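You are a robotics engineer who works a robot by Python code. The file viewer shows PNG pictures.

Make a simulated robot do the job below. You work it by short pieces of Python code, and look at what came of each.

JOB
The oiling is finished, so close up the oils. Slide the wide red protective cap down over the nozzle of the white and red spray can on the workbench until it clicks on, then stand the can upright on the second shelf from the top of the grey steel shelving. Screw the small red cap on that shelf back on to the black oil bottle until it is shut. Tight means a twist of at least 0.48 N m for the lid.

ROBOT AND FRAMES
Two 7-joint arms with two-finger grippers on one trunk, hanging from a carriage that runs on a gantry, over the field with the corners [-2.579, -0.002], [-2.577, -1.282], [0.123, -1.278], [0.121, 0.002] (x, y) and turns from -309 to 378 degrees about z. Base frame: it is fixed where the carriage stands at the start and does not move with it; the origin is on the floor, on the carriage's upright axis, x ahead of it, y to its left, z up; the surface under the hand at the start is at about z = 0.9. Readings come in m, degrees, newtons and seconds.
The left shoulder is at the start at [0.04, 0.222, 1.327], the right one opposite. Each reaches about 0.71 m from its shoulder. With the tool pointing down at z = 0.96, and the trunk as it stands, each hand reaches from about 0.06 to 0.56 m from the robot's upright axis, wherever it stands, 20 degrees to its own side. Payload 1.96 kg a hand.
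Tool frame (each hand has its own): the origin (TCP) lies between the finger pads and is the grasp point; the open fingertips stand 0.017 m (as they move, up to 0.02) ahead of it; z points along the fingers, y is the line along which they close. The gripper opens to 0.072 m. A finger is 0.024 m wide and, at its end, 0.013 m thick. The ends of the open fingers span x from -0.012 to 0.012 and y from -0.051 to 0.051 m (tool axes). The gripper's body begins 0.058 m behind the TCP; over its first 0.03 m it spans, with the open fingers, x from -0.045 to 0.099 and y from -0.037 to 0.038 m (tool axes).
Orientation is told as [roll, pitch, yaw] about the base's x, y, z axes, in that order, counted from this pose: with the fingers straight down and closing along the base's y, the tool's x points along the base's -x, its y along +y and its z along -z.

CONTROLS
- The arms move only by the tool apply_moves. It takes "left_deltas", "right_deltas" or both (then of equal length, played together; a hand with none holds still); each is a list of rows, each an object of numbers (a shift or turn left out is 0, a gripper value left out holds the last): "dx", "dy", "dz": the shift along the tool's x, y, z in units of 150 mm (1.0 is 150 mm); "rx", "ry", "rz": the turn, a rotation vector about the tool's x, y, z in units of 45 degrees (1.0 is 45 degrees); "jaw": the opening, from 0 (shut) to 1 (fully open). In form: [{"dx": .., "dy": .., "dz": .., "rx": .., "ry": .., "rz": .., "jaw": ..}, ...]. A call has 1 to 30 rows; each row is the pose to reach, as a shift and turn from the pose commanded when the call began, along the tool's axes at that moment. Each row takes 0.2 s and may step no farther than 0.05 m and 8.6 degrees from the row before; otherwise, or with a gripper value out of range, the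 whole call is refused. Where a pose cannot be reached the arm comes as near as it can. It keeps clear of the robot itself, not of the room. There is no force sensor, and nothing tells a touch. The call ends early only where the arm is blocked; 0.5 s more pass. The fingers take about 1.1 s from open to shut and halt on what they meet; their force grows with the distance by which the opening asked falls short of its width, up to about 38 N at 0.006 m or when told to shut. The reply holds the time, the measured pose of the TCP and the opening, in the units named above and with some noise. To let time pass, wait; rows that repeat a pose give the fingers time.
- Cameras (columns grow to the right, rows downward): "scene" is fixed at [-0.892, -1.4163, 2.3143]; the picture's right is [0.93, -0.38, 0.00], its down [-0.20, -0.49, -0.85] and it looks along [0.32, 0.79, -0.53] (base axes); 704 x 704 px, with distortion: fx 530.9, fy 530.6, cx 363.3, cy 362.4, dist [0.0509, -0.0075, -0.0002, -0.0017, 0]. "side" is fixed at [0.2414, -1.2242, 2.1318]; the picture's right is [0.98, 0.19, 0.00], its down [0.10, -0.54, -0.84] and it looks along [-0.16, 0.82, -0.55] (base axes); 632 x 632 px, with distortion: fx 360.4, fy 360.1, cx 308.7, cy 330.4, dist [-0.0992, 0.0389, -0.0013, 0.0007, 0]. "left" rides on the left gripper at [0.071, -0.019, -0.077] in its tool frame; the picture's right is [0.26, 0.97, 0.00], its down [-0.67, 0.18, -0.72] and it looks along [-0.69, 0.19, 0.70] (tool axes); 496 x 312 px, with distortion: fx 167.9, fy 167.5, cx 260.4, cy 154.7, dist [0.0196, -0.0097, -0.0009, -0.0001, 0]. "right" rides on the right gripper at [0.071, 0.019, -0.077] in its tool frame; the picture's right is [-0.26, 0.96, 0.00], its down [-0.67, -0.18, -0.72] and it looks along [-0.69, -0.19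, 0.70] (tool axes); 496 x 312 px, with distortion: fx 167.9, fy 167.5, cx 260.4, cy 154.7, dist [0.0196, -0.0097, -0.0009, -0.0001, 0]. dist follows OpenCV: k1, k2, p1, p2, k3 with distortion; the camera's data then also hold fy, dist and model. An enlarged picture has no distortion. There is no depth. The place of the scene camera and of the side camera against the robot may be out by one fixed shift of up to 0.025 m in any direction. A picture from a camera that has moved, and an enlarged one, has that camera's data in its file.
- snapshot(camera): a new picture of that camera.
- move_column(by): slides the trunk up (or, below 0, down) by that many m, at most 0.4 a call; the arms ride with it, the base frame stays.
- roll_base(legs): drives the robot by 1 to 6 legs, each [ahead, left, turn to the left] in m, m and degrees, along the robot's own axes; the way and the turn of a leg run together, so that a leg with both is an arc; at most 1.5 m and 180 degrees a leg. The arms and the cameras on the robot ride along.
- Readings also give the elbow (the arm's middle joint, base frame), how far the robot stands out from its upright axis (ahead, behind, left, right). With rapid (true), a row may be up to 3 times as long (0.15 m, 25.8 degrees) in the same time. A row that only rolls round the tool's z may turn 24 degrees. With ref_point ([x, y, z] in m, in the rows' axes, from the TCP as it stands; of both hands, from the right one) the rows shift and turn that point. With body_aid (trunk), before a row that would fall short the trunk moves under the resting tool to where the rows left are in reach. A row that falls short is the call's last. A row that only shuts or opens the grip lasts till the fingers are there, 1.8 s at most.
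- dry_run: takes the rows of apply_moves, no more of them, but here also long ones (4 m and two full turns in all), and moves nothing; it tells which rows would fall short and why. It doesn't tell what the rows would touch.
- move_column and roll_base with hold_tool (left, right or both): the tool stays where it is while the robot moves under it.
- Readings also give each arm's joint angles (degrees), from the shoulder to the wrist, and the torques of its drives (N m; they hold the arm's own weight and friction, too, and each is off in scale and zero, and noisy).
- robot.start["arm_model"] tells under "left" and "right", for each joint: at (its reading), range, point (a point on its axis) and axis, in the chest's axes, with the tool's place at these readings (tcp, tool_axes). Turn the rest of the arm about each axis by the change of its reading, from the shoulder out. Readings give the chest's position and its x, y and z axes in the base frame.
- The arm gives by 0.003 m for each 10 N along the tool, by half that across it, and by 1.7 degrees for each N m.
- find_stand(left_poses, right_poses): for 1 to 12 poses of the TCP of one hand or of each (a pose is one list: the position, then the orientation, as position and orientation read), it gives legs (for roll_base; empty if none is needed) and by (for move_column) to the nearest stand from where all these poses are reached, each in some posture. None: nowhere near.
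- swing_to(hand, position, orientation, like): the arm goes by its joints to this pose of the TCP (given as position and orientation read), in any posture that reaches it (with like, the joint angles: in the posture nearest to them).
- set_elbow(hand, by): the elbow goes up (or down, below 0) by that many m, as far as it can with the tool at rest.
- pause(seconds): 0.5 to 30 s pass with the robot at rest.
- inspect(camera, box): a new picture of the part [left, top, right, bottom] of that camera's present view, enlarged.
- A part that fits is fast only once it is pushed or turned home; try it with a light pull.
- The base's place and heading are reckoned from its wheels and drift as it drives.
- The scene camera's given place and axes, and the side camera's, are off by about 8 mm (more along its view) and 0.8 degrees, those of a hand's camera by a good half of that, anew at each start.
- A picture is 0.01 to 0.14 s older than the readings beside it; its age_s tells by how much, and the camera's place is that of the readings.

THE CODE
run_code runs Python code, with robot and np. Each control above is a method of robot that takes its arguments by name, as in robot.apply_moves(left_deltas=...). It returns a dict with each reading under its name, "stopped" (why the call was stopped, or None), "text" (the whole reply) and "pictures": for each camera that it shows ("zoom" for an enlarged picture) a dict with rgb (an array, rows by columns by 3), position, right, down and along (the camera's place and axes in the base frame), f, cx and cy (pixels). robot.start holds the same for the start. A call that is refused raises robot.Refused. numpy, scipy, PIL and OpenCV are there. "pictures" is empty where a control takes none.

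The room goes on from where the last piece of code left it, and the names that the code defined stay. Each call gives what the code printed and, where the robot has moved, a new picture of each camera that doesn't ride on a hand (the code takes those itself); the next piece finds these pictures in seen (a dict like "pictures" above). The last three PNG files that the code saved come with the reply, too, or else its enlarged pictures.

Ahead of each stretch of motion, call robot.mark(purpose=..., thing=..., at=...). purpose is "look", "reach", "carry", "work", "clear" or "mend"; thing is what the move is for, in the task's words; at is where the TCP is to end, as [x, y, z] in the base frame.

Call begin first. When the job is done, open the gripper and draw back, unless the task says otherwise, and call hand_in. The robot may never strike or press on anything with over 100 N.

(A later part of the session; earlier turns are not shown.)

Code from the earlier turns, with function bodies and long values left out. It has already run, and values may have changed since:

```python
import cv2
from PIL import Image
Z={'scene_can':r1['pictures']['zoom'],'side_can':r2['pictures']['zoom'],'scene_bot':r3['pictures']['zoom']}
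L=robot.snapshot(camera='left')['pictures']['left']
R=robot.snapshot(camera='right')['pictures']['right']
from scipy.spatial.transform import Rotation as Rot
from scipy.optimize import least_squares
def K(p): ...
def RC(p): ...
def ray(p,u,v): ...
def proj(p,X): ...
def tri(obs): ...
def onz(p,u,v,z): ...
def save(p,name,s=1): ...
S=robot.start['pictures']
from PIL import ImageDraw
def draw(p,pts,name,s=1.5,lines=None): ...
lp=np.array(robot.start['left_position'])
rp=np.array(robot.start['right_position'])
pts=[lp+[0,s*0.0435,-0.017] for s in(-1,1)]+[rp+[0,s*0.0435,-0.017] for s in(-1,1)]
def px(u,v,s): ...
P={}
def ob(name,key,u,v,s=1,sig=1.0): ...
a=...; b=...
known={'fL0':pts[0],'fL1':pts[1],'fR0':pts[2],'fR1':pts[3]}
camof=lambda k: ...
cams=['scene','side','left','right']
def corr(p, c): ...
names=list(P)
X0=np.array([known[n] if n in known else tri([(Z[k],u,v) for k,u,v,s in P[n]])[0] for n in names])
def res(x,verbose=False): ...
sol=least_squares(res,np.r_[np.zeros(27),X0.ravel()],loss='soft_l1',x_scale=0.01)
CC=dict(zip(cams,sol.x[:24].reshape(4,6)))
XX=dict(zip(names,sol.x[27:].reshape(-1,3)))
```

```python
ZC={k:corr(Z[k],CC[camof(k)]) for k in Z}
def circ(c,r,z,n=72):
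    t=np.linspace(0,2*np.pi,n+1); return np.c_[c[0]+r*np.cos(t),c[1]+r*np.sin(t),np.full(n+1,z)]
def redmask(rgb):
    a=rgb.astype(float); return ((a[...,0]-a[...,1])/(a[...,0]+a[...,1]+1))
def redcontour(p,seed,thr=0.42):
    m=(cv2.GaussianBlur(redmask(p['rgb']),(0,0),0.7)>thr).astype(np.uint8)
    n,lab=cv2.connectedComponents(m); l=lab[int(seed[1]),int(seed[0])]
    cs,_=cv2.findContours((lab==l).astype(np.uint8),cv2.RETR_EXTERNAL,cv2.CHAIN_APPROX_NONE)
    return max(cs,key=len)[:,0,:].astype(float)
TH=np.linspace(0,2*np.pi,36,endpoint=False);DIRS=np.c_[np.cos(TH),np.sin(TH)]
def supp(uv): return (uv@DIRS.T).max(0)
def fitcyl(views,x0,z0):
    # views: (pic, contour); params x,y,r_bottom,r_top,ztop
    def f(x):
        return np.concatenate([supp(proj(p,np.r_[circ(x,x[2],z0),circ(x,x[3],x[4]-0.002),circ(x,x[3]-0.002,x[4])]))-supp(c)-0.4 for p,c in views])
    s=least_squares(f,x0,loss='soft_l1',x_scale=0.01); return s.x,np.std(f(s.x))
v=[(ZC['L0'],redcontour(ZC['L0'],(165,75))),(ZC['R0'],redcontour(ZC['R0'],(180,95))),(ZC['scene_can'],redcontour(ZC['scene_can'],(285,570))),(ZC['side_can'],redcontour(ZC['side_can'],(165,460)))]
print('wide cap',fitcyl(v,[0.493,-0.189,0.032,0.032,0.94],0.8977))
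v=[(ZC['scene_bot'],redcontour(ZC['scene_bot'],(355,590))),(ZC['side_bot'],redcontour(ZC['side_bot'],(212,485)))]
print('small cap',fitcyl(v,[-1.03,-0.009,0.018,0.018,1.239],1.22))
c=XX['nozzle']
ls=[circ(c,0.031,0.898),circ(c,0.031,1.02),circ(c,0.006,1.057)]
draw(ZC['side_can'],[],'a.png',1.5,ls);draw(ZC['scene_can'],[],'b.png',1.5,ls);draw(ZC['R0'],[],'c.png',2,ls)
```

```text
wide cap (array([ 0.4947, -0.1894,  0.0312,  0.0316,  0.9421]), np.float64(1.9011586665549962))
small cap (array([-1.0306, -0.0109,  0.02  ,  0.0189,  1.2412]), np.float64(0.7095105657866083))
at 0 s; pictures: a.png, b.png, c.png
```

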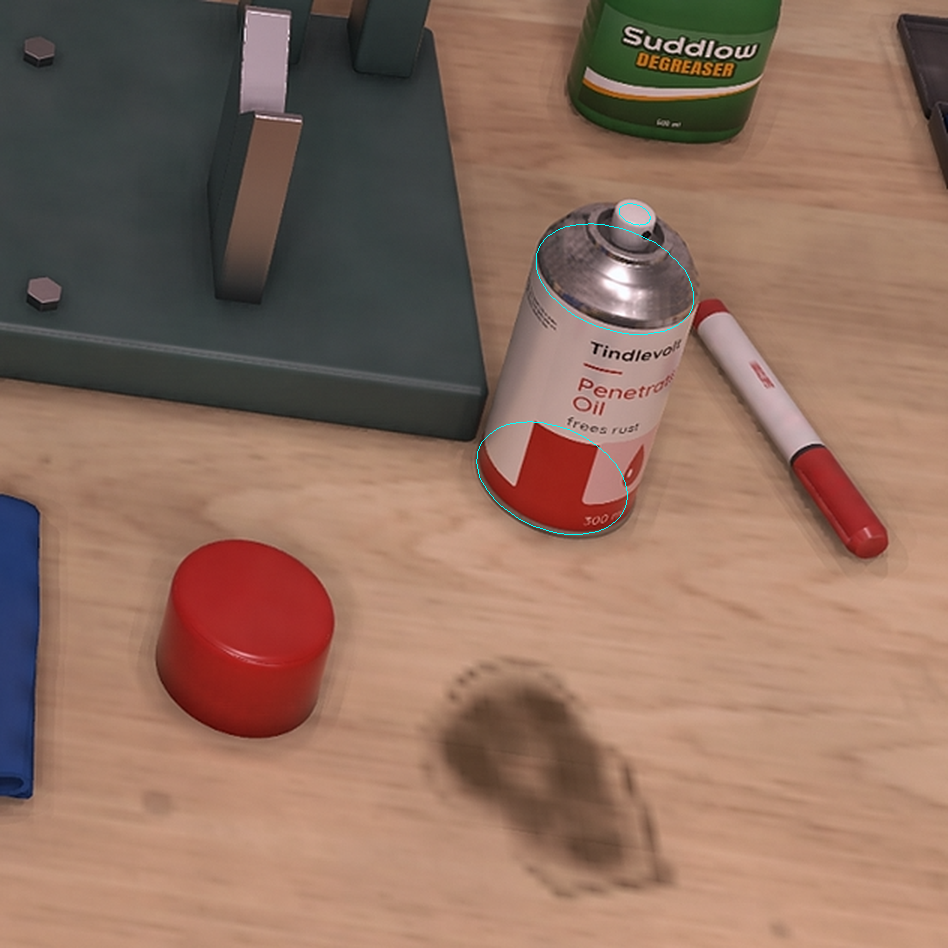

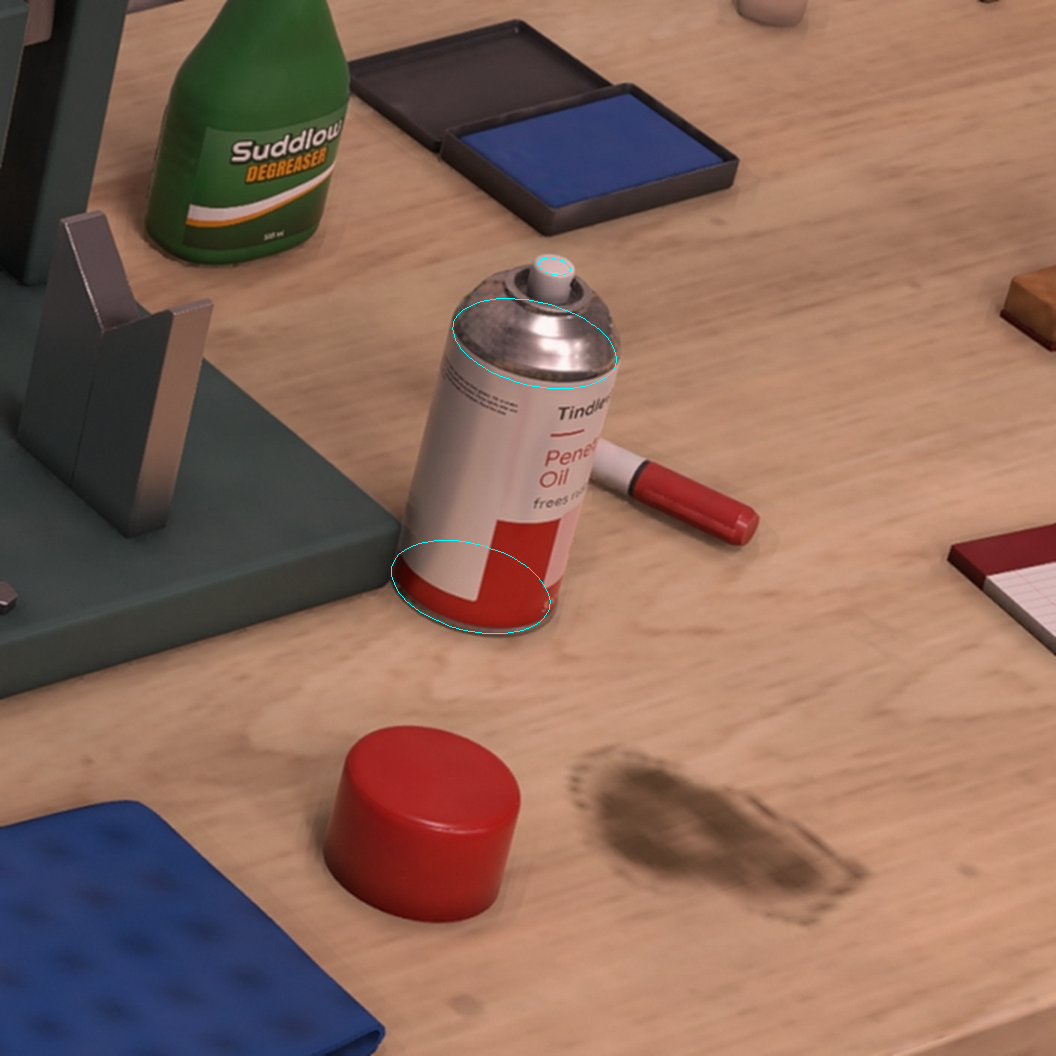

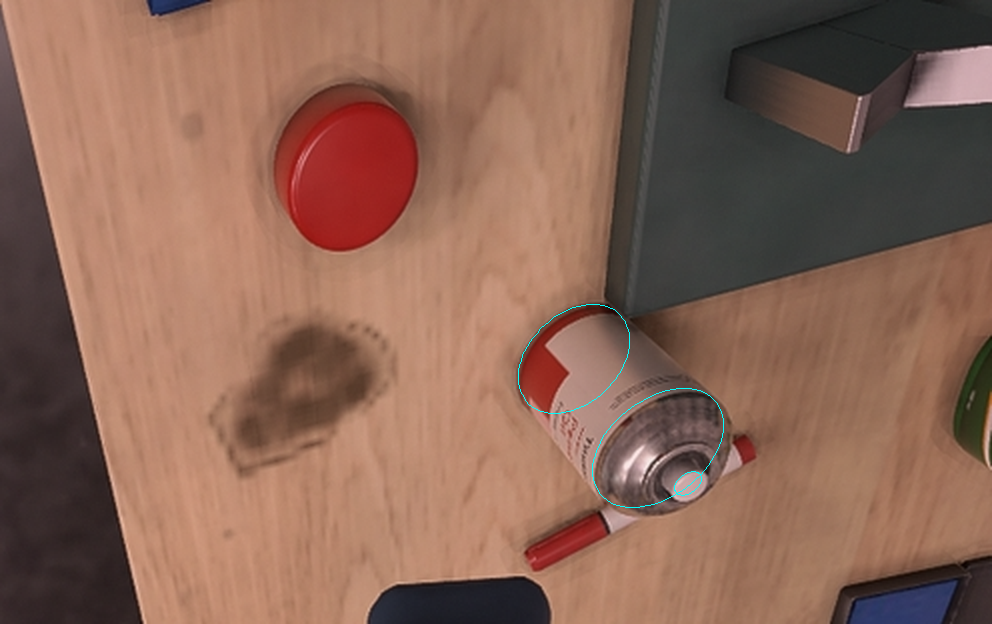

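```python
def zoom(cam,box,key=None):
    p=robot.inspect(camera=cam,box=box)['pictures']['zoom']; q=corr(p,CC[cam])
    if key: Z[key]=p; ZC[key]=q
    return q
a=zoom('scene',[65,360,143,438],'scene_b2'); b=zoom('side',[83,258,137,312],'side_b2')
def darkcontour(p,seed,thr):
    g=cv2.GaussianBlur(p['rgb'].astype(float).mean(2),(0,0),1)
    m=(g<thr).astype(np.uint8); n,lab=cv2.connectedComponents(m); l=lab[seed[1],seed[0]]
    cs,_=cv2.findContours((lab==l).astype(np.uint8),cv2.RETR_EXTERNAL,cv2.CHAIN_APPROX_NONE)
    return max(cs,key=len)[:,0,:].astype(float)
def rrect(c,L,W,yaw,z,r=0.015):
    pts=[]
    for sx,sy,a0 in[(1,1,0),(-1,1,90),(-1,-1,180),(1,-1,270)]:
        for t in np.radians(np.linspace(a0,a0+90,8)): pts.append([sx*(L/2-r)+r*np.cos(t),sy*(W/2-r)+r*np.sin(t)])
    pts.append(pts[0]);pts=np.array(pts);cs,sn=np.cos(np.radians(yaw)),np.sin(np.radians(yaw))
    return np.c_[c[0]+pts@[cs,-sn],c[1]+pts@[sn,cs],np.full(len(pts),z)]
m=XX['mouth']
ls=[rrect([-1.10,0.225],0.1,0.06,65,z) for z in(1.22,1.37)]+[circ(m,0.016,m[2])]
draw(a,[],'a.png',1.4,ls);draw(b,[],'b.png',1.5,ls)
c=zoom('side',[260,200,460,400],'side_rob');save(c,'c.png',1.5)
```

```text
at 0 s; pictures: a.png, b.png, c.png
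```

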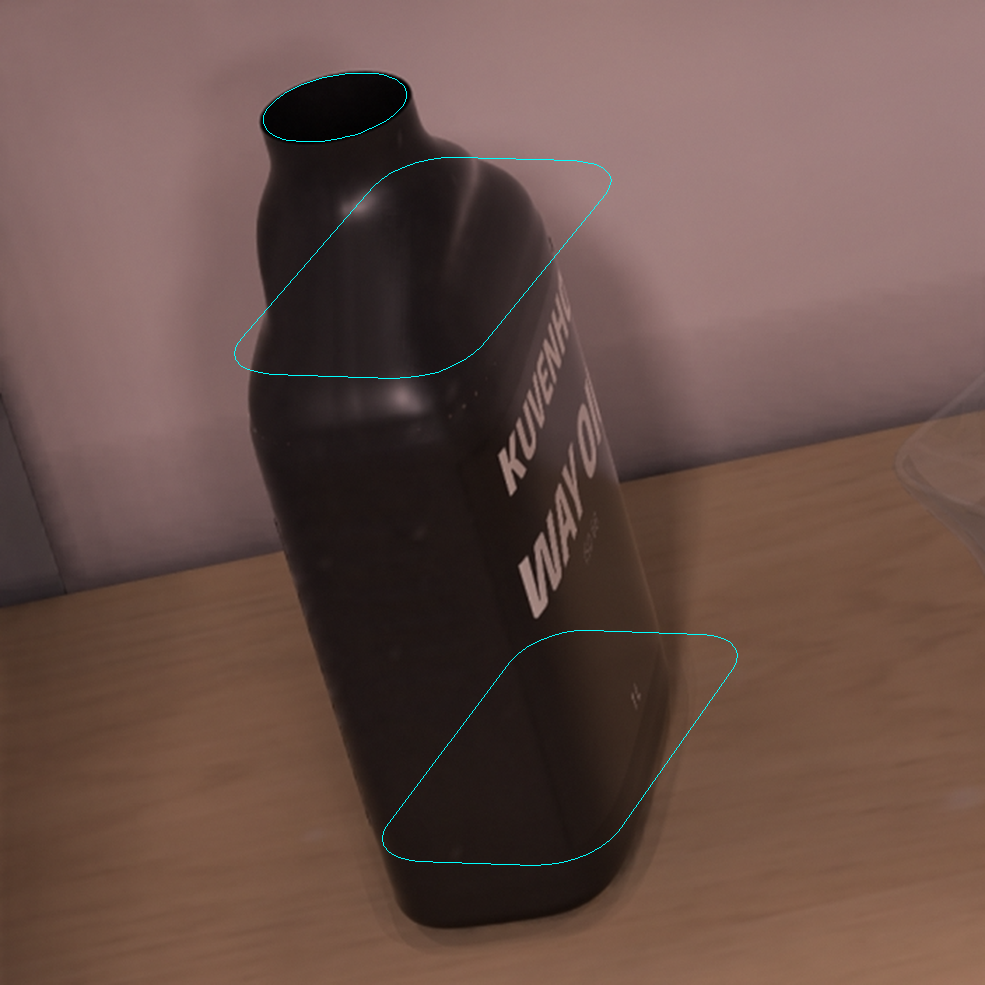

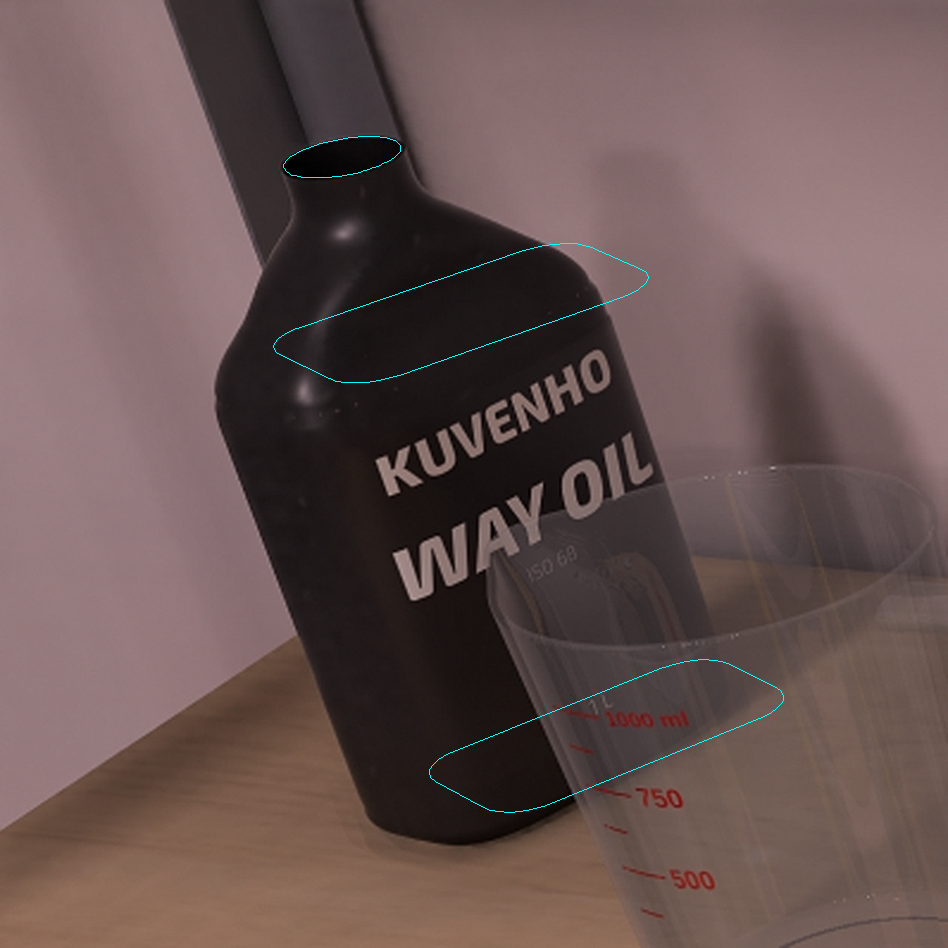

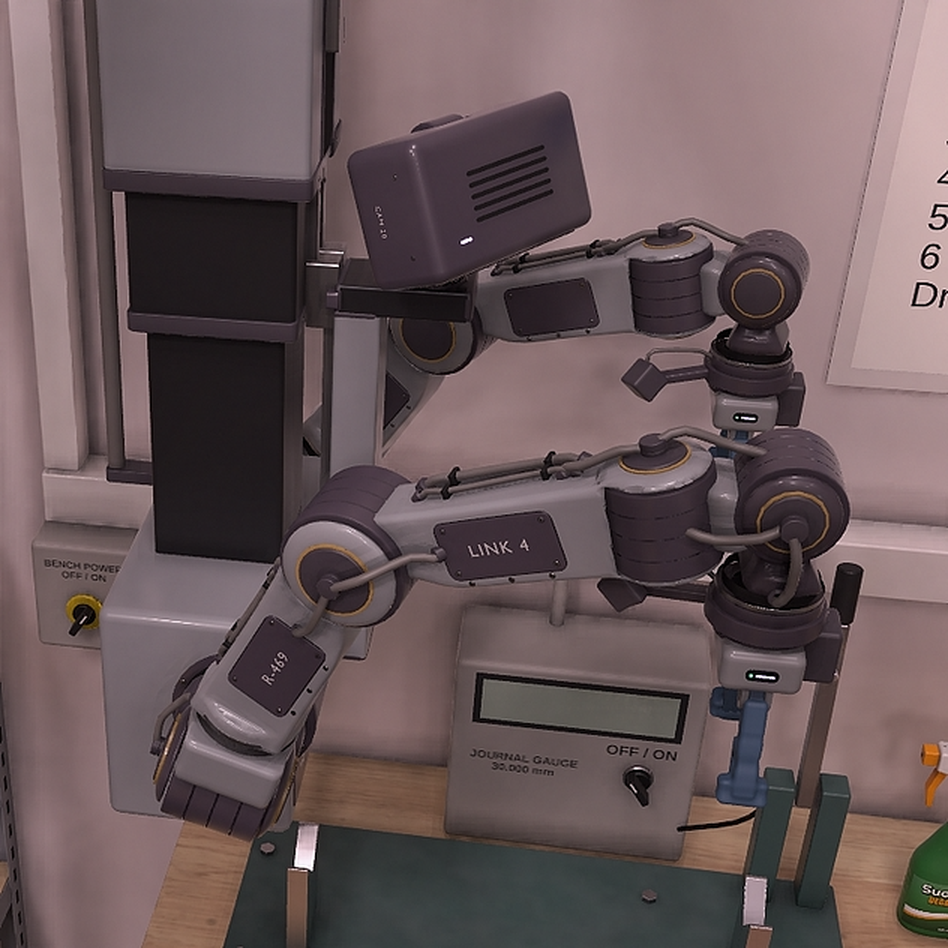

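```python
from scipy.spatial import ConvexHull
def hull_dist(uv,q):
    h=ConvexHull(uv); return (np.array(q)@h.equations[:,:2].T+h.equations[:,2]).max(1)
qa=[px(u,v,1.4) for u,v in[(254,440),(320,668),(392,878),(430,926),(490,922),(560,912),(600,893),(655,790),(670,700),(620,490),(565,285)]]
qb=[px(u,v,1.5) for u,v in[(220,425),(297,635),(362,803),(400,835),(455,845),(575,805),(615,335),(668,487),(710,620)]]
def f(x):
    pts=np.r_[rrect(x,x[2]-0.006,x[3]-0.006,x[4],1.22,x[5]),rrect(x,x[2],x[3],x[4],1.228,x[5]),rrect(x,x[2],x[3],x[4],1.37,x[5])]
    return np.r_[hull_dist(proj(ZC['scene_b2'],pts),qa),hull_dist(proj(ZC['side_b2'],pts),qb)]
s=least_squares(f,[-1.107,0.21,0.11,0.06,75,0.018],x_scale=[.01,.01,.01,.01,10,.01]);print(s.x,f(s.x).round(1))
bot=s.x
a=zoom('scene',[395,215,595,415],'scene_rob')
print('lever top',tri([(ZC['side_h'],*px(636,390,1.5)),(corr(L,CC['left']),*px(592,318,2))]))
print('lever knob',tri([(corr(R,CC['right']),*px(938,80,2)),(ZC['side_h'],*px(560,785,1.5))]))
save(a,'a.png',1.4)
ls=[rrect(bot,bot[2],bot[3],bot[4],z,bot[5]) for z in(1.22,1.37)]
draw(ZC['scene_b2'],[],'b.png',1.2,ls)
print(robot.dry_run(left_deltas=[{'dz':1.0}]))
```

```text
[-1.1062  0.207   0.1175  0.0619 85.9085  0.0193] [-0.6  1.8 -3.6  3.5 -1.3  0.4 -3.9 -0.6  4.7 -2.  -1.4  0.3  1.1 -0.3  0.   0.7  0.1 -0.5  1.4  0.3]
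lever top (array([0.5442, 0.1795, 1.3199]), [0.00036360866077055163, 0.00036360866077085396])
lever knob (array([0.5548, 0.1745, 1.0452]), [0.0025922293936304756, 0.0025922293936305953])
{'stopped': None, 'text': 'every row is in reach', 'every row is in reach': '', 'pictures': {}}
at 0 s; pictures: scene, side, a.png, b.png
```

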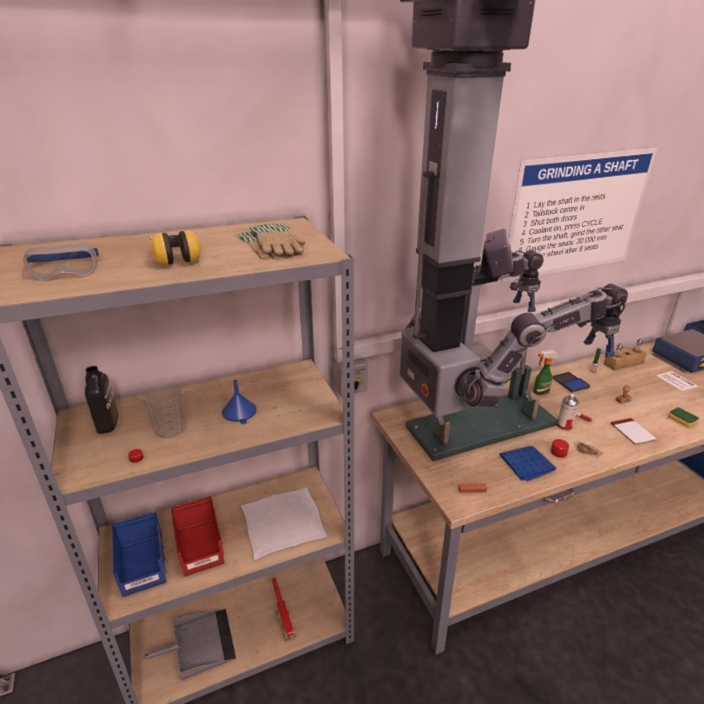

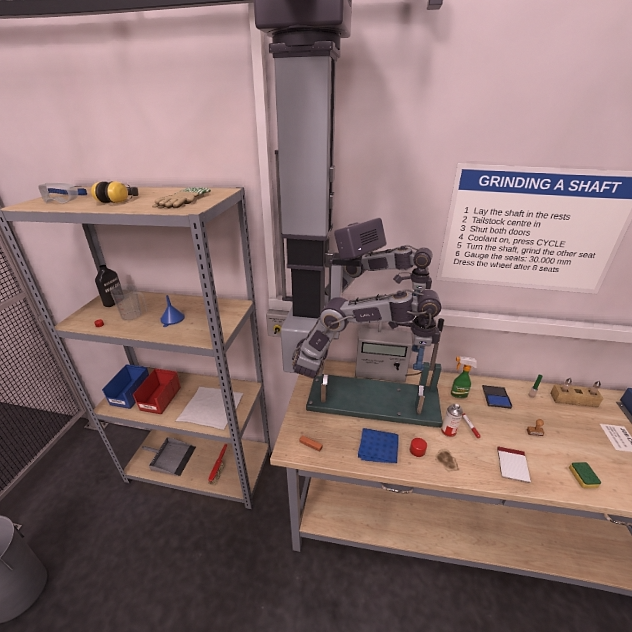

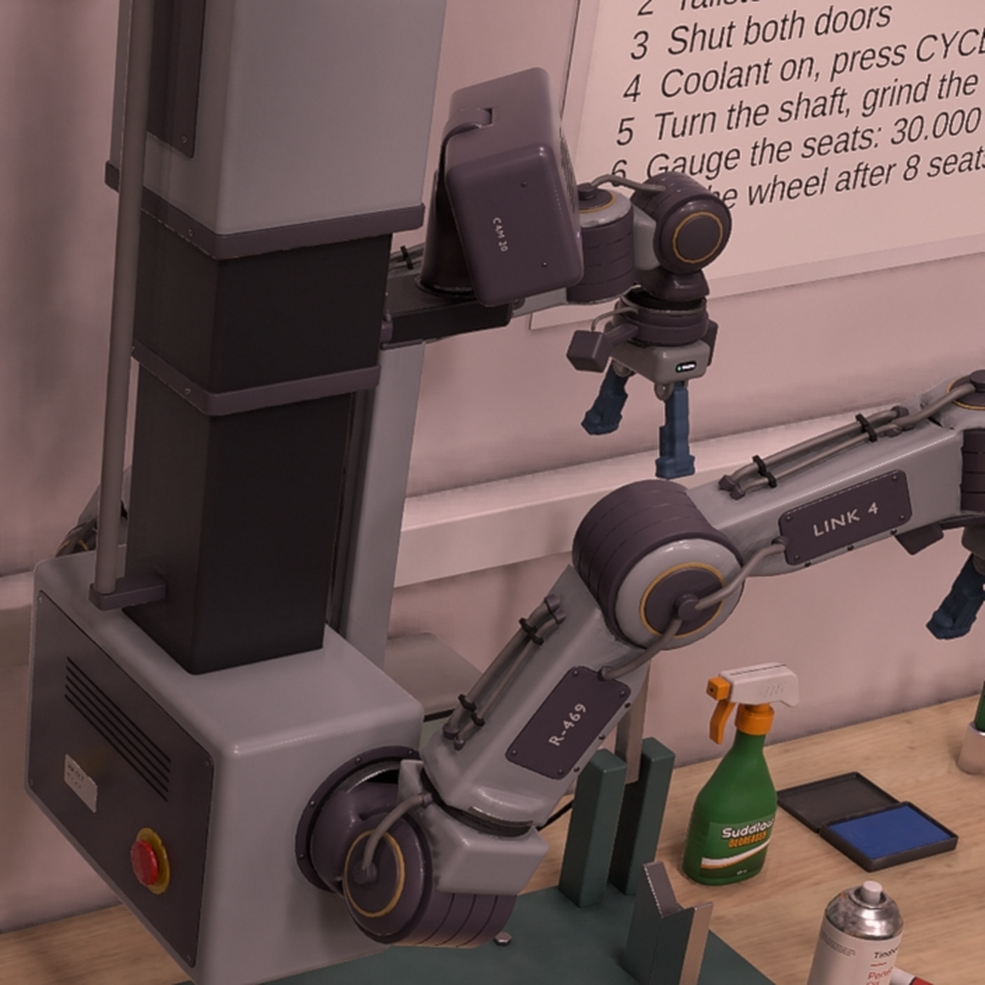

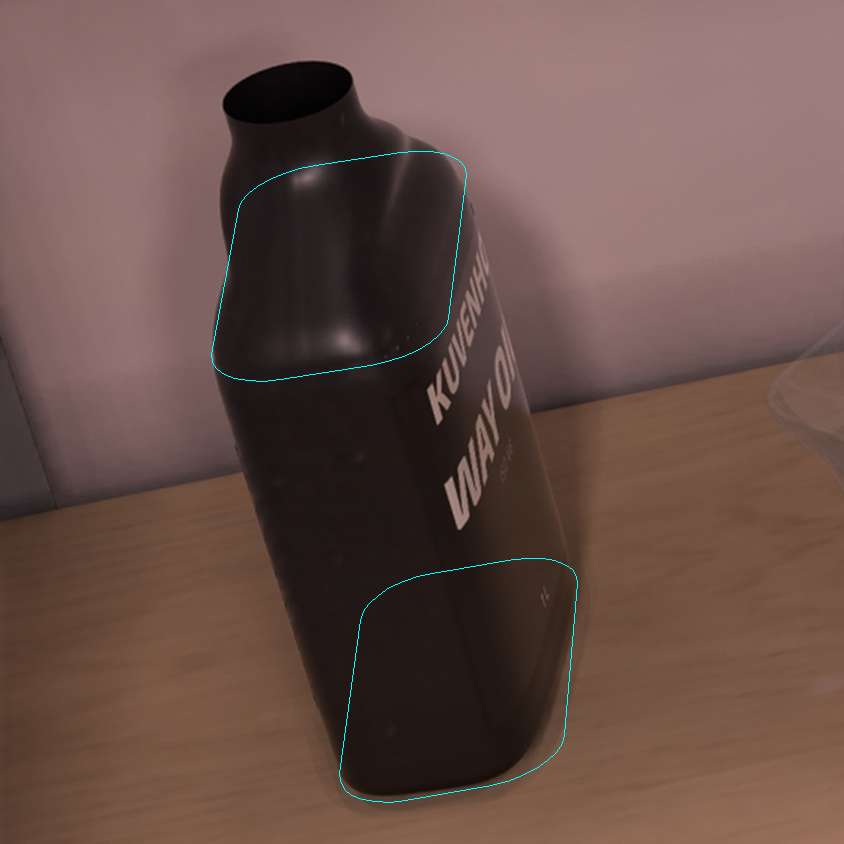

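```python
AM=robot.start['arm_model']
def rotm(ax,a):
    x,y,z=ax;c,s=np.cos(a),np.sin(a);C=1-c
    return np.array([[c+x*x*C,x*y*C-z*s,x*z*C+y*s],[y*x*C+z*s,c+y*y*C,y*z*C-x*s],[z*x*C-y*s,z*y*C+x*s,c+z*z*C]])
for h in AM:
    m=AM[h]; m['A']=np.array(m['axis']);m['A']/=np.linalg.norm(m['A'],axis=1)[:,None];m['P']=np.array(m['point']);m['q0']=np.array(m['at']);m['lo'],m['hi']=np.array(m['range']).T
    m['R0']=Rot.from_matrix(np.array(m['tool_axes']).T).as_matrix()
def fk(h,q):
    m=AM[h];Rm=np.eye(3);t=np.zeros(3);Ps=[];As=[]
    for i in range(7):
        Ps.append(Rm@m['P'][i]+t);As.append(Rm@m['A'][i])
        Ri=rotm(m['A'][i],np.radians(q[i]-m['q0'][i]));ti=m['P'][i]-Ri@m['P'][i]
        t=Rm@ti+t;Rm=Rm@Ri
    return Rm@np.array(m['tcp'])+t,Rm@m['R0'],np.array(Ps),np.array(As)
def Rz(a): return rotm([0,0,1],np.radians(a))
def Ry(a): return rotm([0,1,0],np.radians(a))
def Rx(a): return rotm([1,0,0],np.radians(a))
RD=np.diag([-1.,1,-1])
def o2R(o): return Rot.from_euler('xyz',o,degrees=True).as_matrix()@RD
def R2o(Rm): return Rot.from_matrix(Rm@RD.T).as_euler('xyz',degrees=True)
def jac(h,q):
    p,Rm,Ps,As=fk(h,q); return p,Rm,np.r_[np.cross(As,p-Ps).T,As.T]
def ik(h,pw,Rw,stand,q0,it=60,center=0.0):
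    # stand: x,y,heading,chest z
    B=Rz(stand[2]);pt=B.T@(np.array(pw)-[stand[0],stand[1],stand[3]]);Rt=B.T@Rw;m=AM[h];q=np.array(q0,float)
    mid=(m['lo']+m['hi'])/2;half=(m['hi']-m['lo'])/2
    for k in range(it):
        p,Rm,J=jac(h,q);e=np.r_[pt-p,0.2*Rot.from_matrix(Rt@Rm.T).as_rotvec()];J=J*np.array([1,1,1,.2,.2,.2])[:,None]
        if np.linalg.norm(e)<2e-4 and (center==0 or k>it//2):break
        Ji=J.T@np.linalg.inv(J@J.T+2e-4*np.eye(6));dq=Ji@e
        if center and k<it*0.6:
            u=(q-mid)/half; dq+=(np.eye(7)-np.linalg.pinv(J)@J)@(-center*u**5)
        n=np.abs(dq).max(); dq*=min(1,0.3/(n+1e-9))
        q=np.clip(q+np.degrees(dq),m['lo']+1,m['hi']-1)
    return q,np.linalg.norm(e)
def margin(h,q): return np.minimum(q-AM[h]['lo'],AM[h]['hi']-q)
def world(h,q,stand):
    p,Rm,Ps,As=fk(h,q);B=Rz(stand[2]);o=np.array([stand[0],stand[1],stand[3]]);return o+B@p,B@Rm,o+Ps@B.T
rng=np.random.default_rng(0)
def iks(h,pw,Rw,stand,n=12):
    out=[];m=AM[h]
    for i in range(n):
        q,e=ik(h,pw,Rw,stand,m['lo']+rng.uniform(.15,.85,7)*(m['hi']-m['lo']),center=0.3)
        if e<1e-3 and not any(np.abs(q-o).max()<15 for o in out): out.append(q)
    return sorted(out,key=lambda q:-margin(h,q).min())
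def TD(yaw): return Rz(yaw)@RD            # fingers down
def SIDE(az,pitch=0,flip=False):          # fingers along azimuth az, pitched down; camera above unless flip
    Rm=Rz(az)@Ry(-(90-pitch))@RD
    return Rm if flip else Rm@Rz(180)
print(SIDE(0).round(2),SIDE(0,flip=True).round(2))
print(fk('left',[0]*7)[2].round(3),fk('left',[0]*7)[0],fk('left',[0]*7)[1].round(2))
A_,B_=ZC['scene_rob'],ZC['side_rob']
for n,a,b in[('head near top',(545,152),(414,143)),('head near bot',(580,290),(434,285)),('head far top',(545,72),(563,95)),('bracket',(510,322),(472,318)),('trunk top back R',(225,752),(105,603)),('trunk bot back R',(200,985),(118,808)),('column',(220,235),(104,172))]:
    print(n,tri([(A_,*px(*a,1.4)),(B_,*px(*b,1.5))]))
```

```text
[[ 0.  0.  1.]
 [ 0. -1.  0.]
 [ 1.  0. -0.]] [[-0.  0.  1.]
 [ 0.  1.  0.]
 [-1.  0. -0.]]
[[ 0.04   0.158  0.   ]
 [ 0.04   0.223  0.   ]
 [ 0.04   0.223 -0.078]
 [ 0.012  0.223 -0.261]
 [ 0.04   0.223 -0.465]
 [ 0.04   0.223 -0.534]
 [ 0.04   0.223 -0.589]] [ 0.0401  0.2227 -0.707 ] [[-1. -0.  0.]
 [-0.  1.  0.]
 [-0.  0. -1.]]
head near top (array([ 0.1453, -0.094 ,  1.7709]), [0.002033042132823636, 0.002033042132823554])
head near bot (array([ 0.1673, -0.123 ,  1.6843]), [0.0007508119548321232, 0.0007508119548321461])
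head far top (array([0.2403, 0.0388, 1.7724]), [0.000450278181882685, 0.0004502781818824776])
bracket (array([ 0.1908, -0.0278,  1.6223]), [0.0006544199836640591, 0.000654419983664013])
trunk top back R (array([-0.0752, -0.1375,  1.4008]), [0.0038247707549440416, 0.0038247707549438096])
trunk bot back R (array([-0.0722, -0.1359,  1.198 ]), [0.0032298774622889588, 0.003229877462289124])
column (array([-0.0763, -0.0754,  1.7348]), [0.0012385722030936307, 0.0012385722030938862])
at 0 s; pictures: none, as the robot has not moved
```

```python
import time,itertools
can=np.array([0.6350,-0.0593]);capw=np.array([0.4945,-0.1893])
def ext(h,q):
    P_=fk(h,q)[2];return np.linalg.norm(P_[5]-P_[1])
qL0=np.array(robot.start['left_joint angles']);qR0=np.array(robot.start['right_joint angles'])
t=time.time()
for st in [(0.12,-0.15,0,1.25),(0.12,-0.2,0,1.25),(0.12,-0.2,5,1.25),(0.12,-0.15,-5,1.25),(0.12,-0.10,0,1.25),(0.12,-0.15,0,1.327)]:
    print('stand',st)
    for nm,p in[('cap',[*capw,0.925]),('over',[*can,1.10]),('seat',[*can,1.045])]:
        q,e=ik('left',p,TD(0),st,[90,0,0,60,0,-60,0],center=0.3);print(' L',nm,q.round(),round(e,4),ext('left',q).round(3),world('left',q,st)[2][3].round(2))
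    for az in(35,50,65):
        for q in iks('right',[*can,0.97],SIDE(az,5),st,6): print(' R',az,q.round(),ext('right',q).round(3),world('right',q,st)[2][3].round(2))
print(time.time()-t)
```

```text
stand (0.12, -0.15, 0, 1.25)
 L cap [ 97. -16.  54.  69.  56. -19.  -1.] 0.0 0.451 [ 0.4  -0.02  1.26]
 L over [122. -11.  17.  57.  19. -64.   1.] 0.0 0.493 [0.39 0.01 1.36]
 L seat [115. -11.  19.  56.  23. -57.  -2.] 0.0 0.494 [0.4  0.01 1.33]
 R 35 [ 41.   4. 100.  64. -26.  11.  45.] 0.477 [ 0.34 -0.36  1.06]
 R 35 [ 59.   3.  68.  61. -38.  24.  74.] 0.477 [ 0.38 -0.36  1.1 ]
 R 50 [ 57.   8.  76.  59. -28.   2.  71.] 0.486 [ 0.38 -0.38  1.1 ]
 R 65 [ 61.   5.  72.  47. -26. -20.  79.] 0.507 [ 0.38 -0.37  1.11]
stand (0.12, -0.2, 0, 1.25)
 L cap [101.  -7.  51.  82.  51. -16.   1.] 0.0 0.424 [ 0.41 -0.03  1.28]
 L over [125.  -6.  14.  63.  18. -61.  -3.] 0.0 0.483 [ 0.39 -0.01  1.38]
 L seat [118.  -5.  16.  62.  21. -54.  -5.] 0.0 0.483 [ 0.4  -0.01  1.35]
 R 35 [ 44.  -8.  95.  49. -29.  11.  50.] 0.502 [ 0.34 -0.36  1.07]
 R 35 [ 56.  -8.  70.  48. -34.  22.  75.] 0.502 [ 0.37 -0.36  1.1 ]
 R 35 [ 65. -11.  51.  48. -34.  33.  95.] 0.502 [ 0.38 -0.35  1.13]
 R 50 [ 53.  -3.  85.  48. -22.  -2.  65.] 0.506 [ 0.37 -0.38  1.09]
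 R 50 [ 59.  -5.  68.  46. -30.   4.  81.] 0.506 [ 0.38 -0.38  1.11]
 R 65 [ 55.  -5.  89.  36. -12. -25.  64.] 0.524 [ 0.37 -0.37  1.1 ]
stand (0.12, -0.2, 5, 1.25)
 L cap [ 98. -13.  53.  74.  54. -18.  -5.] 0.0 0.441 [ 0.4  -0.03  1.27]
 L over [120. -12.  13.  53.  12. -67.   0.] 0.0 0.502 [ 0.38 -0.01  1.35]
 L seat [113. -12.  14.  52.  17. -60.  -3.] 0.0 0.503 [ 0.39 -0.01  1.33]
 R 35 [ 50.   0.  84.  57. -35.  21.  60.] 0.487 [ 0.37 -0.37  1.08]
 R 35 [ 66.  -4.  52.  56. -38.  37.  91.] 0.487 [ 0.4  -0.36  1.13]
 R 35 [ 74.  -8.  37.  57. -34.  46. 109.] 0.487 [ 0.41 -0.34  1.16]
 R 50 [ 58.   5.  74.  56. -30.   7.  74.] 0.491 [ 0.4  -0.39  1.1 ]
 R 50 [ 65.   1.  56.  54. -37.  14.  89.] 0.491 [ 0.41 -0.38  1.13]
 R 65 [ 54.   5.  90.  49. -13. -18.  63.] 0.508 [ 0.39 -0.4   1.1 ]
 R 65 [ 61.   3.  68.  45. -29. -14.  83.] 0.508 [ 0.4  -0.39  1.11]
 R 65 [ 66.  -2.  48.  39. -41.  -6. 101.] 0.508 [ 0.4  -0.37  1.13]
stand (0.12, -0.15, -5, 1.25)
 L cap [ 99. -10.  52.  77.  53. -17.   5.] 0.0 0.435 [ 0.42 -0.02  1.27]
 L over [126.  -5.  18.  66.  23. -59.  -0.] 0.0 0.474 [0.4  0.02 1.38]
 L seat [119.  -4.  20.  66.  25. -52.  -2.] 0.0 0.474 [0.42 0.02 1.35]
 R 35 [ 59.  -4.  66.  54. -35.  21.  78.] 0.492 [ 0.36 -0.35  1.11]
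 R 50 [ 48.   1.  98.  53. -12.  -8.  53.] 0.501 [ 0.34 -0.37  1.08]
 R 50 [ 56.   0.  80.  51. -23.  -4.  69.] 0.501 [ 0.35 -0.37  1.1 ]
 R 50 [ 62.  -2.  64.  49. -32.   1.  84.] 0.501 [ 0.36 -0.36  1.12]
 R 65 [ 57.  -3.  85.  37. -13. -30.  67.] 0.523 [ 0.36 -0.35  1.11]
stand (0.12, -0.1, 0, 1.25)
 L cap [ 92. -22.  54.  50.  61. -24.  -6.] 0.0528 0.479 [0.39 0.   1.24]
 L over [119. -18.  15.  48.  12. -69.  11.] 0.0 0.509 [0.39 0.03 1.34]
 L seat [111. -19.  16.  47.  18. -63.   7.] 0.0 0.51 [0.4  0.03 1.31]
 R 35 [ 44.  15.  95.  73. -28.  12.  51.] 0.457 [ 0.34 -0.36  1.06]
 R 35 [ 60.  13.  67.  71. -40.  23.  72.] 0.457 [ 0.38 -0.36  1.11]
 R 35 [ 76.   3.  35.  69. -47.  39.  99.] 0.457 [ 0.41 -0.32  1.17]
 R 50 [ 55.  18.  82.  68. -25.  -2.  67.] 0.469 [ 0.37 -0.38  1.1 ]
 R 50 [ 76.   6.  33.  61. -50.  18. 103.] 0.469 [ 0.41 -0.33  1.16]
 R 65 [ 54.  17.  93.  58.  -8. -25.  61.] 0.493 [ 0.37 -0.37  1.1 ]
 R 65 [ 63.  14.  67.  54. -31. -21.  82.] 0.493 [ 0.39 -0.36  1.12]
 R 65 [ 68.   9.  47.  48. -46. -13.  99.] 0.493 [ 0.39 -0.34  1.14]
 R 65 [ 72.   0.  20.  38. -60.   3. 121.] 0.493 [ 0.4  -0.31  1.14]
stand (0.12, -0.15, 0, 1.327)
 L cap [ 81. -21.  50.  51.  55. -15. -11.] 0.0 0.483 [ 0.39 -0.04  1.27]
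 L over [112. -11.  19.  54.  24. -55.  -2.] 0.0 0.496 [0.41 0.01 1.4 ]
 L seat [103. -12.  17.  49.  23. -52.  -3.] 0.0 0.505 [0.41 0.01 1.36]
 R 35 [ 38. -12.  98.  26. -32. -10.  54.] 0.524 [ 0.32 -0.29  1.13]
 R 50 [ 42.  -9. 103.  24. -17. -27.  50.] 0.531 [ 0.33 -0.31  1.14]
2.244905471801758
at 0 s; pictures: none, as the robot has not moved
```

```python
def ony(p,u,v,y):
    o,r=ray(p,u,v); return o+r*(y-o[1])/r[1]
A_,B_=ZC['scene_sh'],ZC['side_sh']
for n,uv in[('top lip bottom R',(932,208)),('top lip top R',(932,167)),('top lip bottom L',(0,346)),('top lip top L',(0,300)),('post L inner @shelf',(174,817)),('post L inner hi',(2,378)),('post L outer',(128,817)),('shelf lip bot',(183,843)),('post R inner',(938,622)),('post R outer',(968,622)),('shelf front R',(936,624))]:
    print(n,ony(A_,*px(*uv,1.5),-0.089))
for n,a,b in[('ear R cup',(522,135),(410,105)),('goggle nose',(175,195),(190,118)),('funnel tab',(661,622),(580,545))]:
    print(n,tri([(A_,*px(*a,1.5)),(B_,*px(*b,1.5))]))
print('goggle front',onz(A_,*px(120,226,1.5),1.79),'ear front',onz(A_,*px(450,182,1.5),1.80))
print('back left post',ony(A_,*px(187,573,1.5),0.352),onz(A_,*px(157,583,1.5),1.22))
print('jug spout',tri([(ZC['scene_bot'],360,250),(ZC['side_bot'],290,260)]),'handle',tri([(ZC['scene_bot'],686,352),(ZC['side_bot'],537,398)]))
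sd=corr(S['side'],CC['side']);sc=corr(S['scene'],CC['scene'])
print('bench FL',tri([(sc,451,522),(sd,272,460)]),'bench front',onz(sd,630,513,0.898))
print('fence',onz(sd,85,422,0.05),onz(sd,0,490,0.05),'bucket',onz(sd,10,545,0.3))
print('V2',tri([(sc,446,424),(sd,323,385)]))
ls=[circ(XX['jugb'],0.047,1.22),circ(XX['jugb'],0.062,1.365),circ(XX['funnel'],0.06,1.22)]
draw(A_,[],'a.png',1.5,ls)
```

```text
top lip bottom R [-0.4017 -0.089   1.7481]
top lip top R [-0.4013 -0.089   1.7913]
top lip bottom L [-1.2196 -0.089   1.7428]
top lip top L [-1.2082 -0.089   1.7824]
post L inner @shelf [-1.2201 -0.089   1.213 ]
post L inner hi [-1.2263 -0.089   1.7143]
post L outer [-1.2578 -0.089   1.227 ]
shelf lip bot [-1.2206 -0.089   1.1769]
post R inner [-0.3982 -0.089   1.2249]
post R outer [-0.3597 -0.089   1.214 ]
shelf front R [-0.4008 -0.089   1.2227]
ear R cup (array([-0.7732,  0.0446,  1.8282]), [0.0025581350123101846, 0.0025581350123104435])
goggle nose (array([-1.0791,  0.0341,  1.8081]), [0.001776341805607477, 0.001776341805607026])
funnel tab (array([-0.7012,  0.0435,  1.217 ]), [0.00043068283769676427, 0.0004306828376966616])
goggle front [-1.1275  0.0273  1.79  ] ear front [-0.8474  0.0098  1.8   ]
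back left post [-1.223   0.352   1.2203] [-1.2559  0.3431  1.22  ]
jug spout (array([-0.9962,  0.0943,  1.3596]), [0.007729845859531166, 0.007729845859530834]) handle (array([-0.8328,  0.0989,  1.2499]), [0.00031418879237196646, 0.00031418879237179185])
bench FL (array([-0.0897, -0.3328,  0.8797]), [0.0015725712831482009, 0.0015725712831484828]) bench front [ 1.2448 -0.3433  0.898 ]
fence [-1.8363  0.269   0.05  ] [-1.9832 -0.3664  0.05  ] bucket [-1.3906 -0.7031  0.3   ]
V2 (array([ 0.0648, -0.0079,  1.0308]), [0.0004121565027394754, 0.00041215650273986417])
at 0 s; pictures: a.png
```

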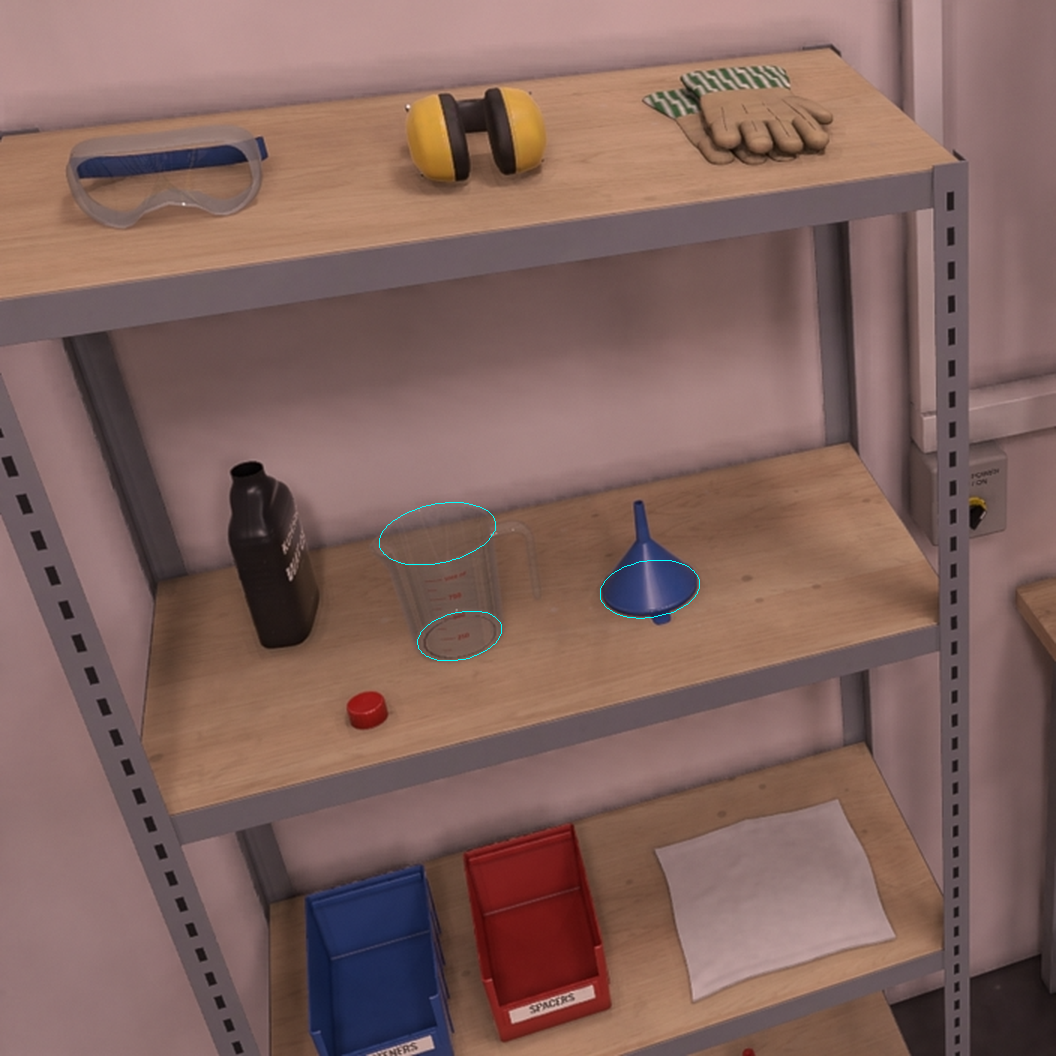

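```python
s_=robot.snapshot(camera='left');print(s_.keys(), s_['text'])
FL=robot.inspect(camera='left',box=[150,100,345,225])['pictures']['zoom']
FR=robot.inspect(camera='right',box=[160,100,355,225])['pictures']['zoom']
def toolpts(p,Rm,pts): return np.array(p)+np.array(pts)@Rm.T
fp=[[sx*0.012,sy*y,0.017] for sy in(-1,1) for sx,y in[(1,0.038),(-1,0.038),(1,0.051)]]+[[0,0,0],[0.012,0.036,0],[0.012,-0.036,0]]
draw(corr(FL,CC['left']),toolpts(lp,o2R(robot.start['left_orientation']),fp),'a.png',2)
draw(corr(FR,CC['right']),toolpts(rp,o2R(robot.start['right_orientation']),fp),'b.png',2)
c=zoom('scene',[585,325,630,370]);save(c,'c.png')
```

```text
dict_keys(['stopped', 'text', 'taken', 'pictures']) taken
at 0 s; pictures: a.png, b.png, c.png
```

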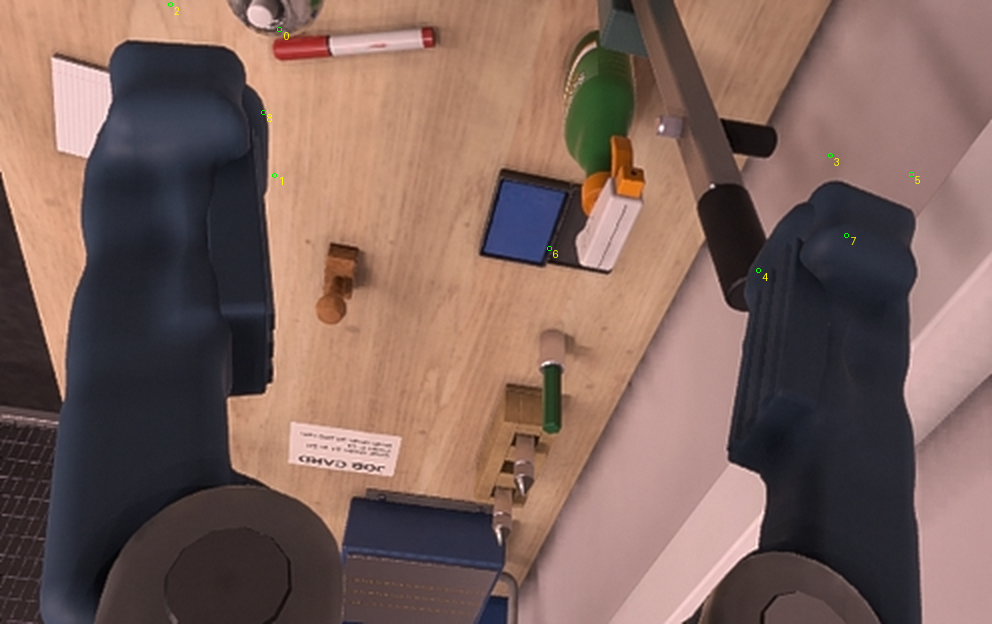

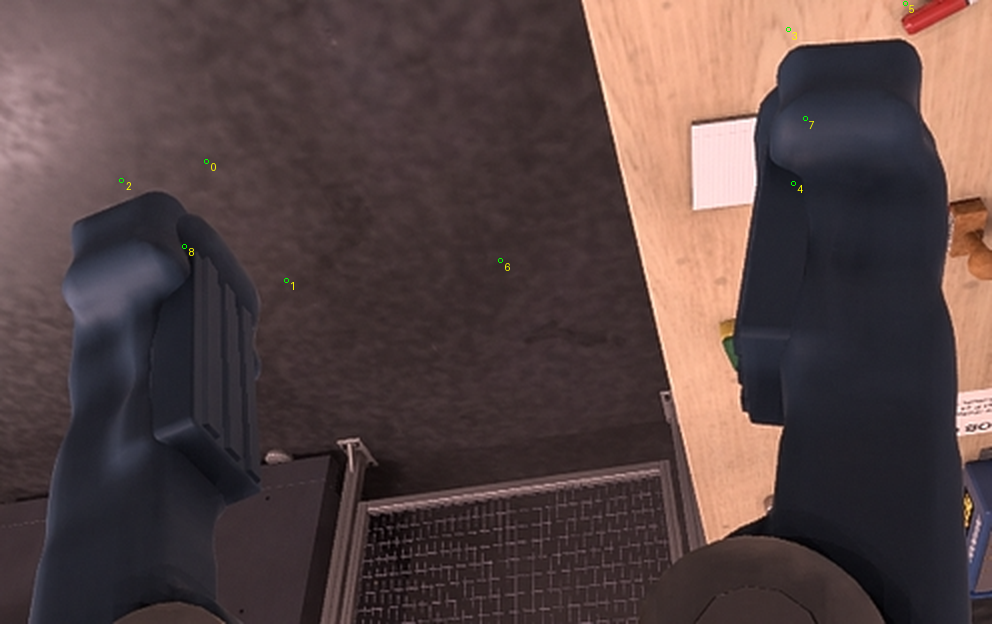

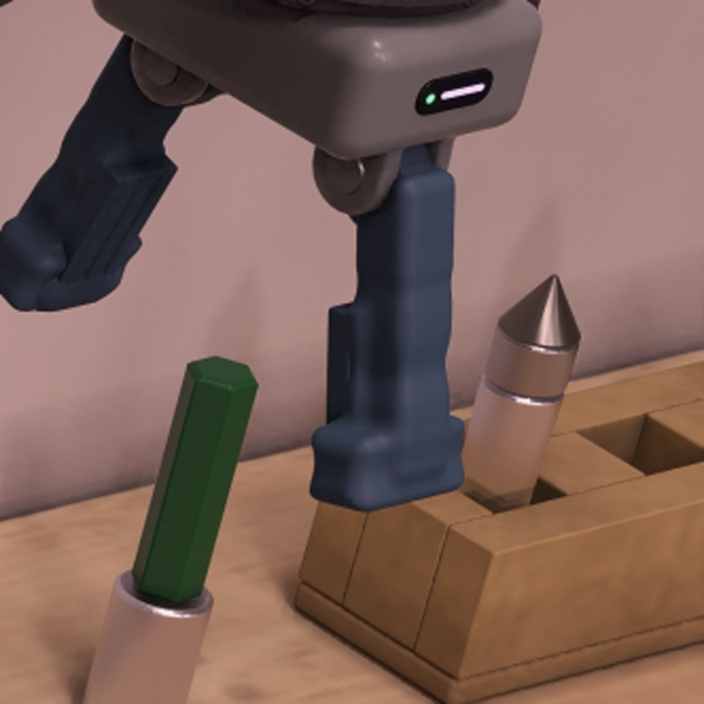

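```python
def totool(p,pos,Rm):
    q=dict(p);q['position']=Rm.T@(np.array(p['position'])-pos)
    for k in('right','down','along'):q[k]=Rm.T@np.array(p[k])
    return q
FL2=robot.inspect(camera='left',box=[145,100,375,245])['pictures']['zoom']
FR2=robot.inspect(camera='right',box=[145,110,375,255])['pictures']['zoom']
def nominal(p,h):
    q=dict(p);s=-1 if h=='left' else 1
    Rm=o2R(robot.start[h+'_orientation']);pos=np.array(robot.start[h+'_position'])
    q=totool(p,pos,Rm);q['position']=np.array([0.071,s*0.019,-0.077]);return q
tl,tr=nominal(FL,'left'),nominal(FR,'right')
print(totool(FL,lp,o2R(robot.start['left_orientation']))['position'],tl['right'],tl['down'],tl['along'])
for cl,cr in[(tl,tr),(corr(tl,CC['left']),corr(tr,CC['right']))]:
  for n,a,b in[('-y rear in top',(266,305),(193,420)),('-y rear out top',(220,305),(157,435)),('-y rear in bot',(268,392),(260,487)),('-y front in top',(250,90),(190,218)),('-y tip in',(238,50),(165,194)),('-y tip out',(115,47),(76,222)),
    ('+y rear in top',(790,400),(742,328)),('+y rear in bot',(728,457),(750,420)),('+y front in top',(803,205),(772,92)),('+y tip in',(828,184),(785,50)),('+y tip out',(912,210),(917,45))]:
    print(n,tri([(cl,*px(*a,2)),(cr,*px(*b,2))]))
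def bright(p,g=0.55): return (255*(p['rgb']/255.)**g).astype(np.uint8)
save(bright(FL2),'a.png',2);save(bright(FR2),'b.png',2)
```

```text
[ 0.0697 -0.0208 -0.0777] [ 0.26    0.9656 -0.0006] [-0.6742  0.1811 -0.716 ] [-0.6913  0.1865  0.6981]
-y rear in top (array([ 0.0129, -0.0294, -0.0296]), [0.0006060683656311891, 0.0006060683656311811])
-y rear out top (array([ 0.0132, -0.0328, -0.0308]), [0.0007102278715986617, 0.000710227871598667])
-y rear in bot (array([-0.0004, -0.029 , -0.0295]), [0.0007784452178057592, 0.0007784452178057567])
-y front in top (array([ 0.0136, -0.038 ,  0.0003]), [0.0004013355268310384, 0.00040133552683103404])
-y tip in (array([ 0.0175, -0.0395,  0.0013]), [0.0002383876247589341, 0.00023838762475891635])
-y tip out (array([ 0.0178, -0.0503, -0.0021]), [0.000944623549320551, 0.0009446235493205616])
+y rear in top (array([ 0.0056,  0.0243, -0.0241]), [0.00034861175155646775, 0.0003486117515564749])
+y rear in bot (array([-0.01  ,  0.024 , -0.0231]), [0.0014379840449632501, 0.0014379840449632497])
+y front in top (array([0.0039, 0.0352, 0.0136]), [0.00011302301847068686, 0.0001130230184706997])
+y tip in (array([0.0083, 0.0373, 0.0146]), [0.0006571611260562332, 0.0006571611260562419])
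+y tip out (array([0.0041, 0.0538, 0.0172]), [0.0002983752549505109, 0.00029837525495050426])
-y rear in top (array([ 0.0145, -0.0272, -0.028 ]), [0.00029310971061625296, 0.00029310971061625486])
-y rear out top (array([ 0.0144, -0.0309, -0.0288]), [0.00038746294310429717, 0.0003874629431042814])
-y rear in bot (array([ 0.0019, -0.0267, -0.0282]), [0.0001845620548134698, 0.00018456205481345942])
-y front in top (array([ 0.0157, -0.0357,  0.0009]), [4.727612270946684e-05, 4.727612270945387e-05])
-y tip in (array([ 0.0193, -0.0373,  0.0021]), [0.0003199725488828179, 0.00031997254888282745])
-y tip out (array([ 0.0185, -0.0489,  0.0003]), [0.00040478157386170956, 0.00040478157386170013])
+y rear in top (array([ 0.0142,  0.0233, -0.0279]), [0.00021314021046712895, 0.0002131402104671281])
+y rear in bot (array([-0.0004,  0.0231, -0.0265]), [0.0004963266396757053, 0.0004963266396757095])
+y front in top (array([0.0137, 0.0323, 0.0043]), [0.00011787977287117252, 0.00011787977287116819])
+y tip in (array([0.0177, 0.0339, 0.0048]), [0.0002475967139241339, 0.00024759671392414164])
+y tip out (array([0.0156, 0.047 , 0.005 ]), [0.00047915137425026823, 0.00047915137425027387])
at 0 s; pictures: a.png, b.png
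```

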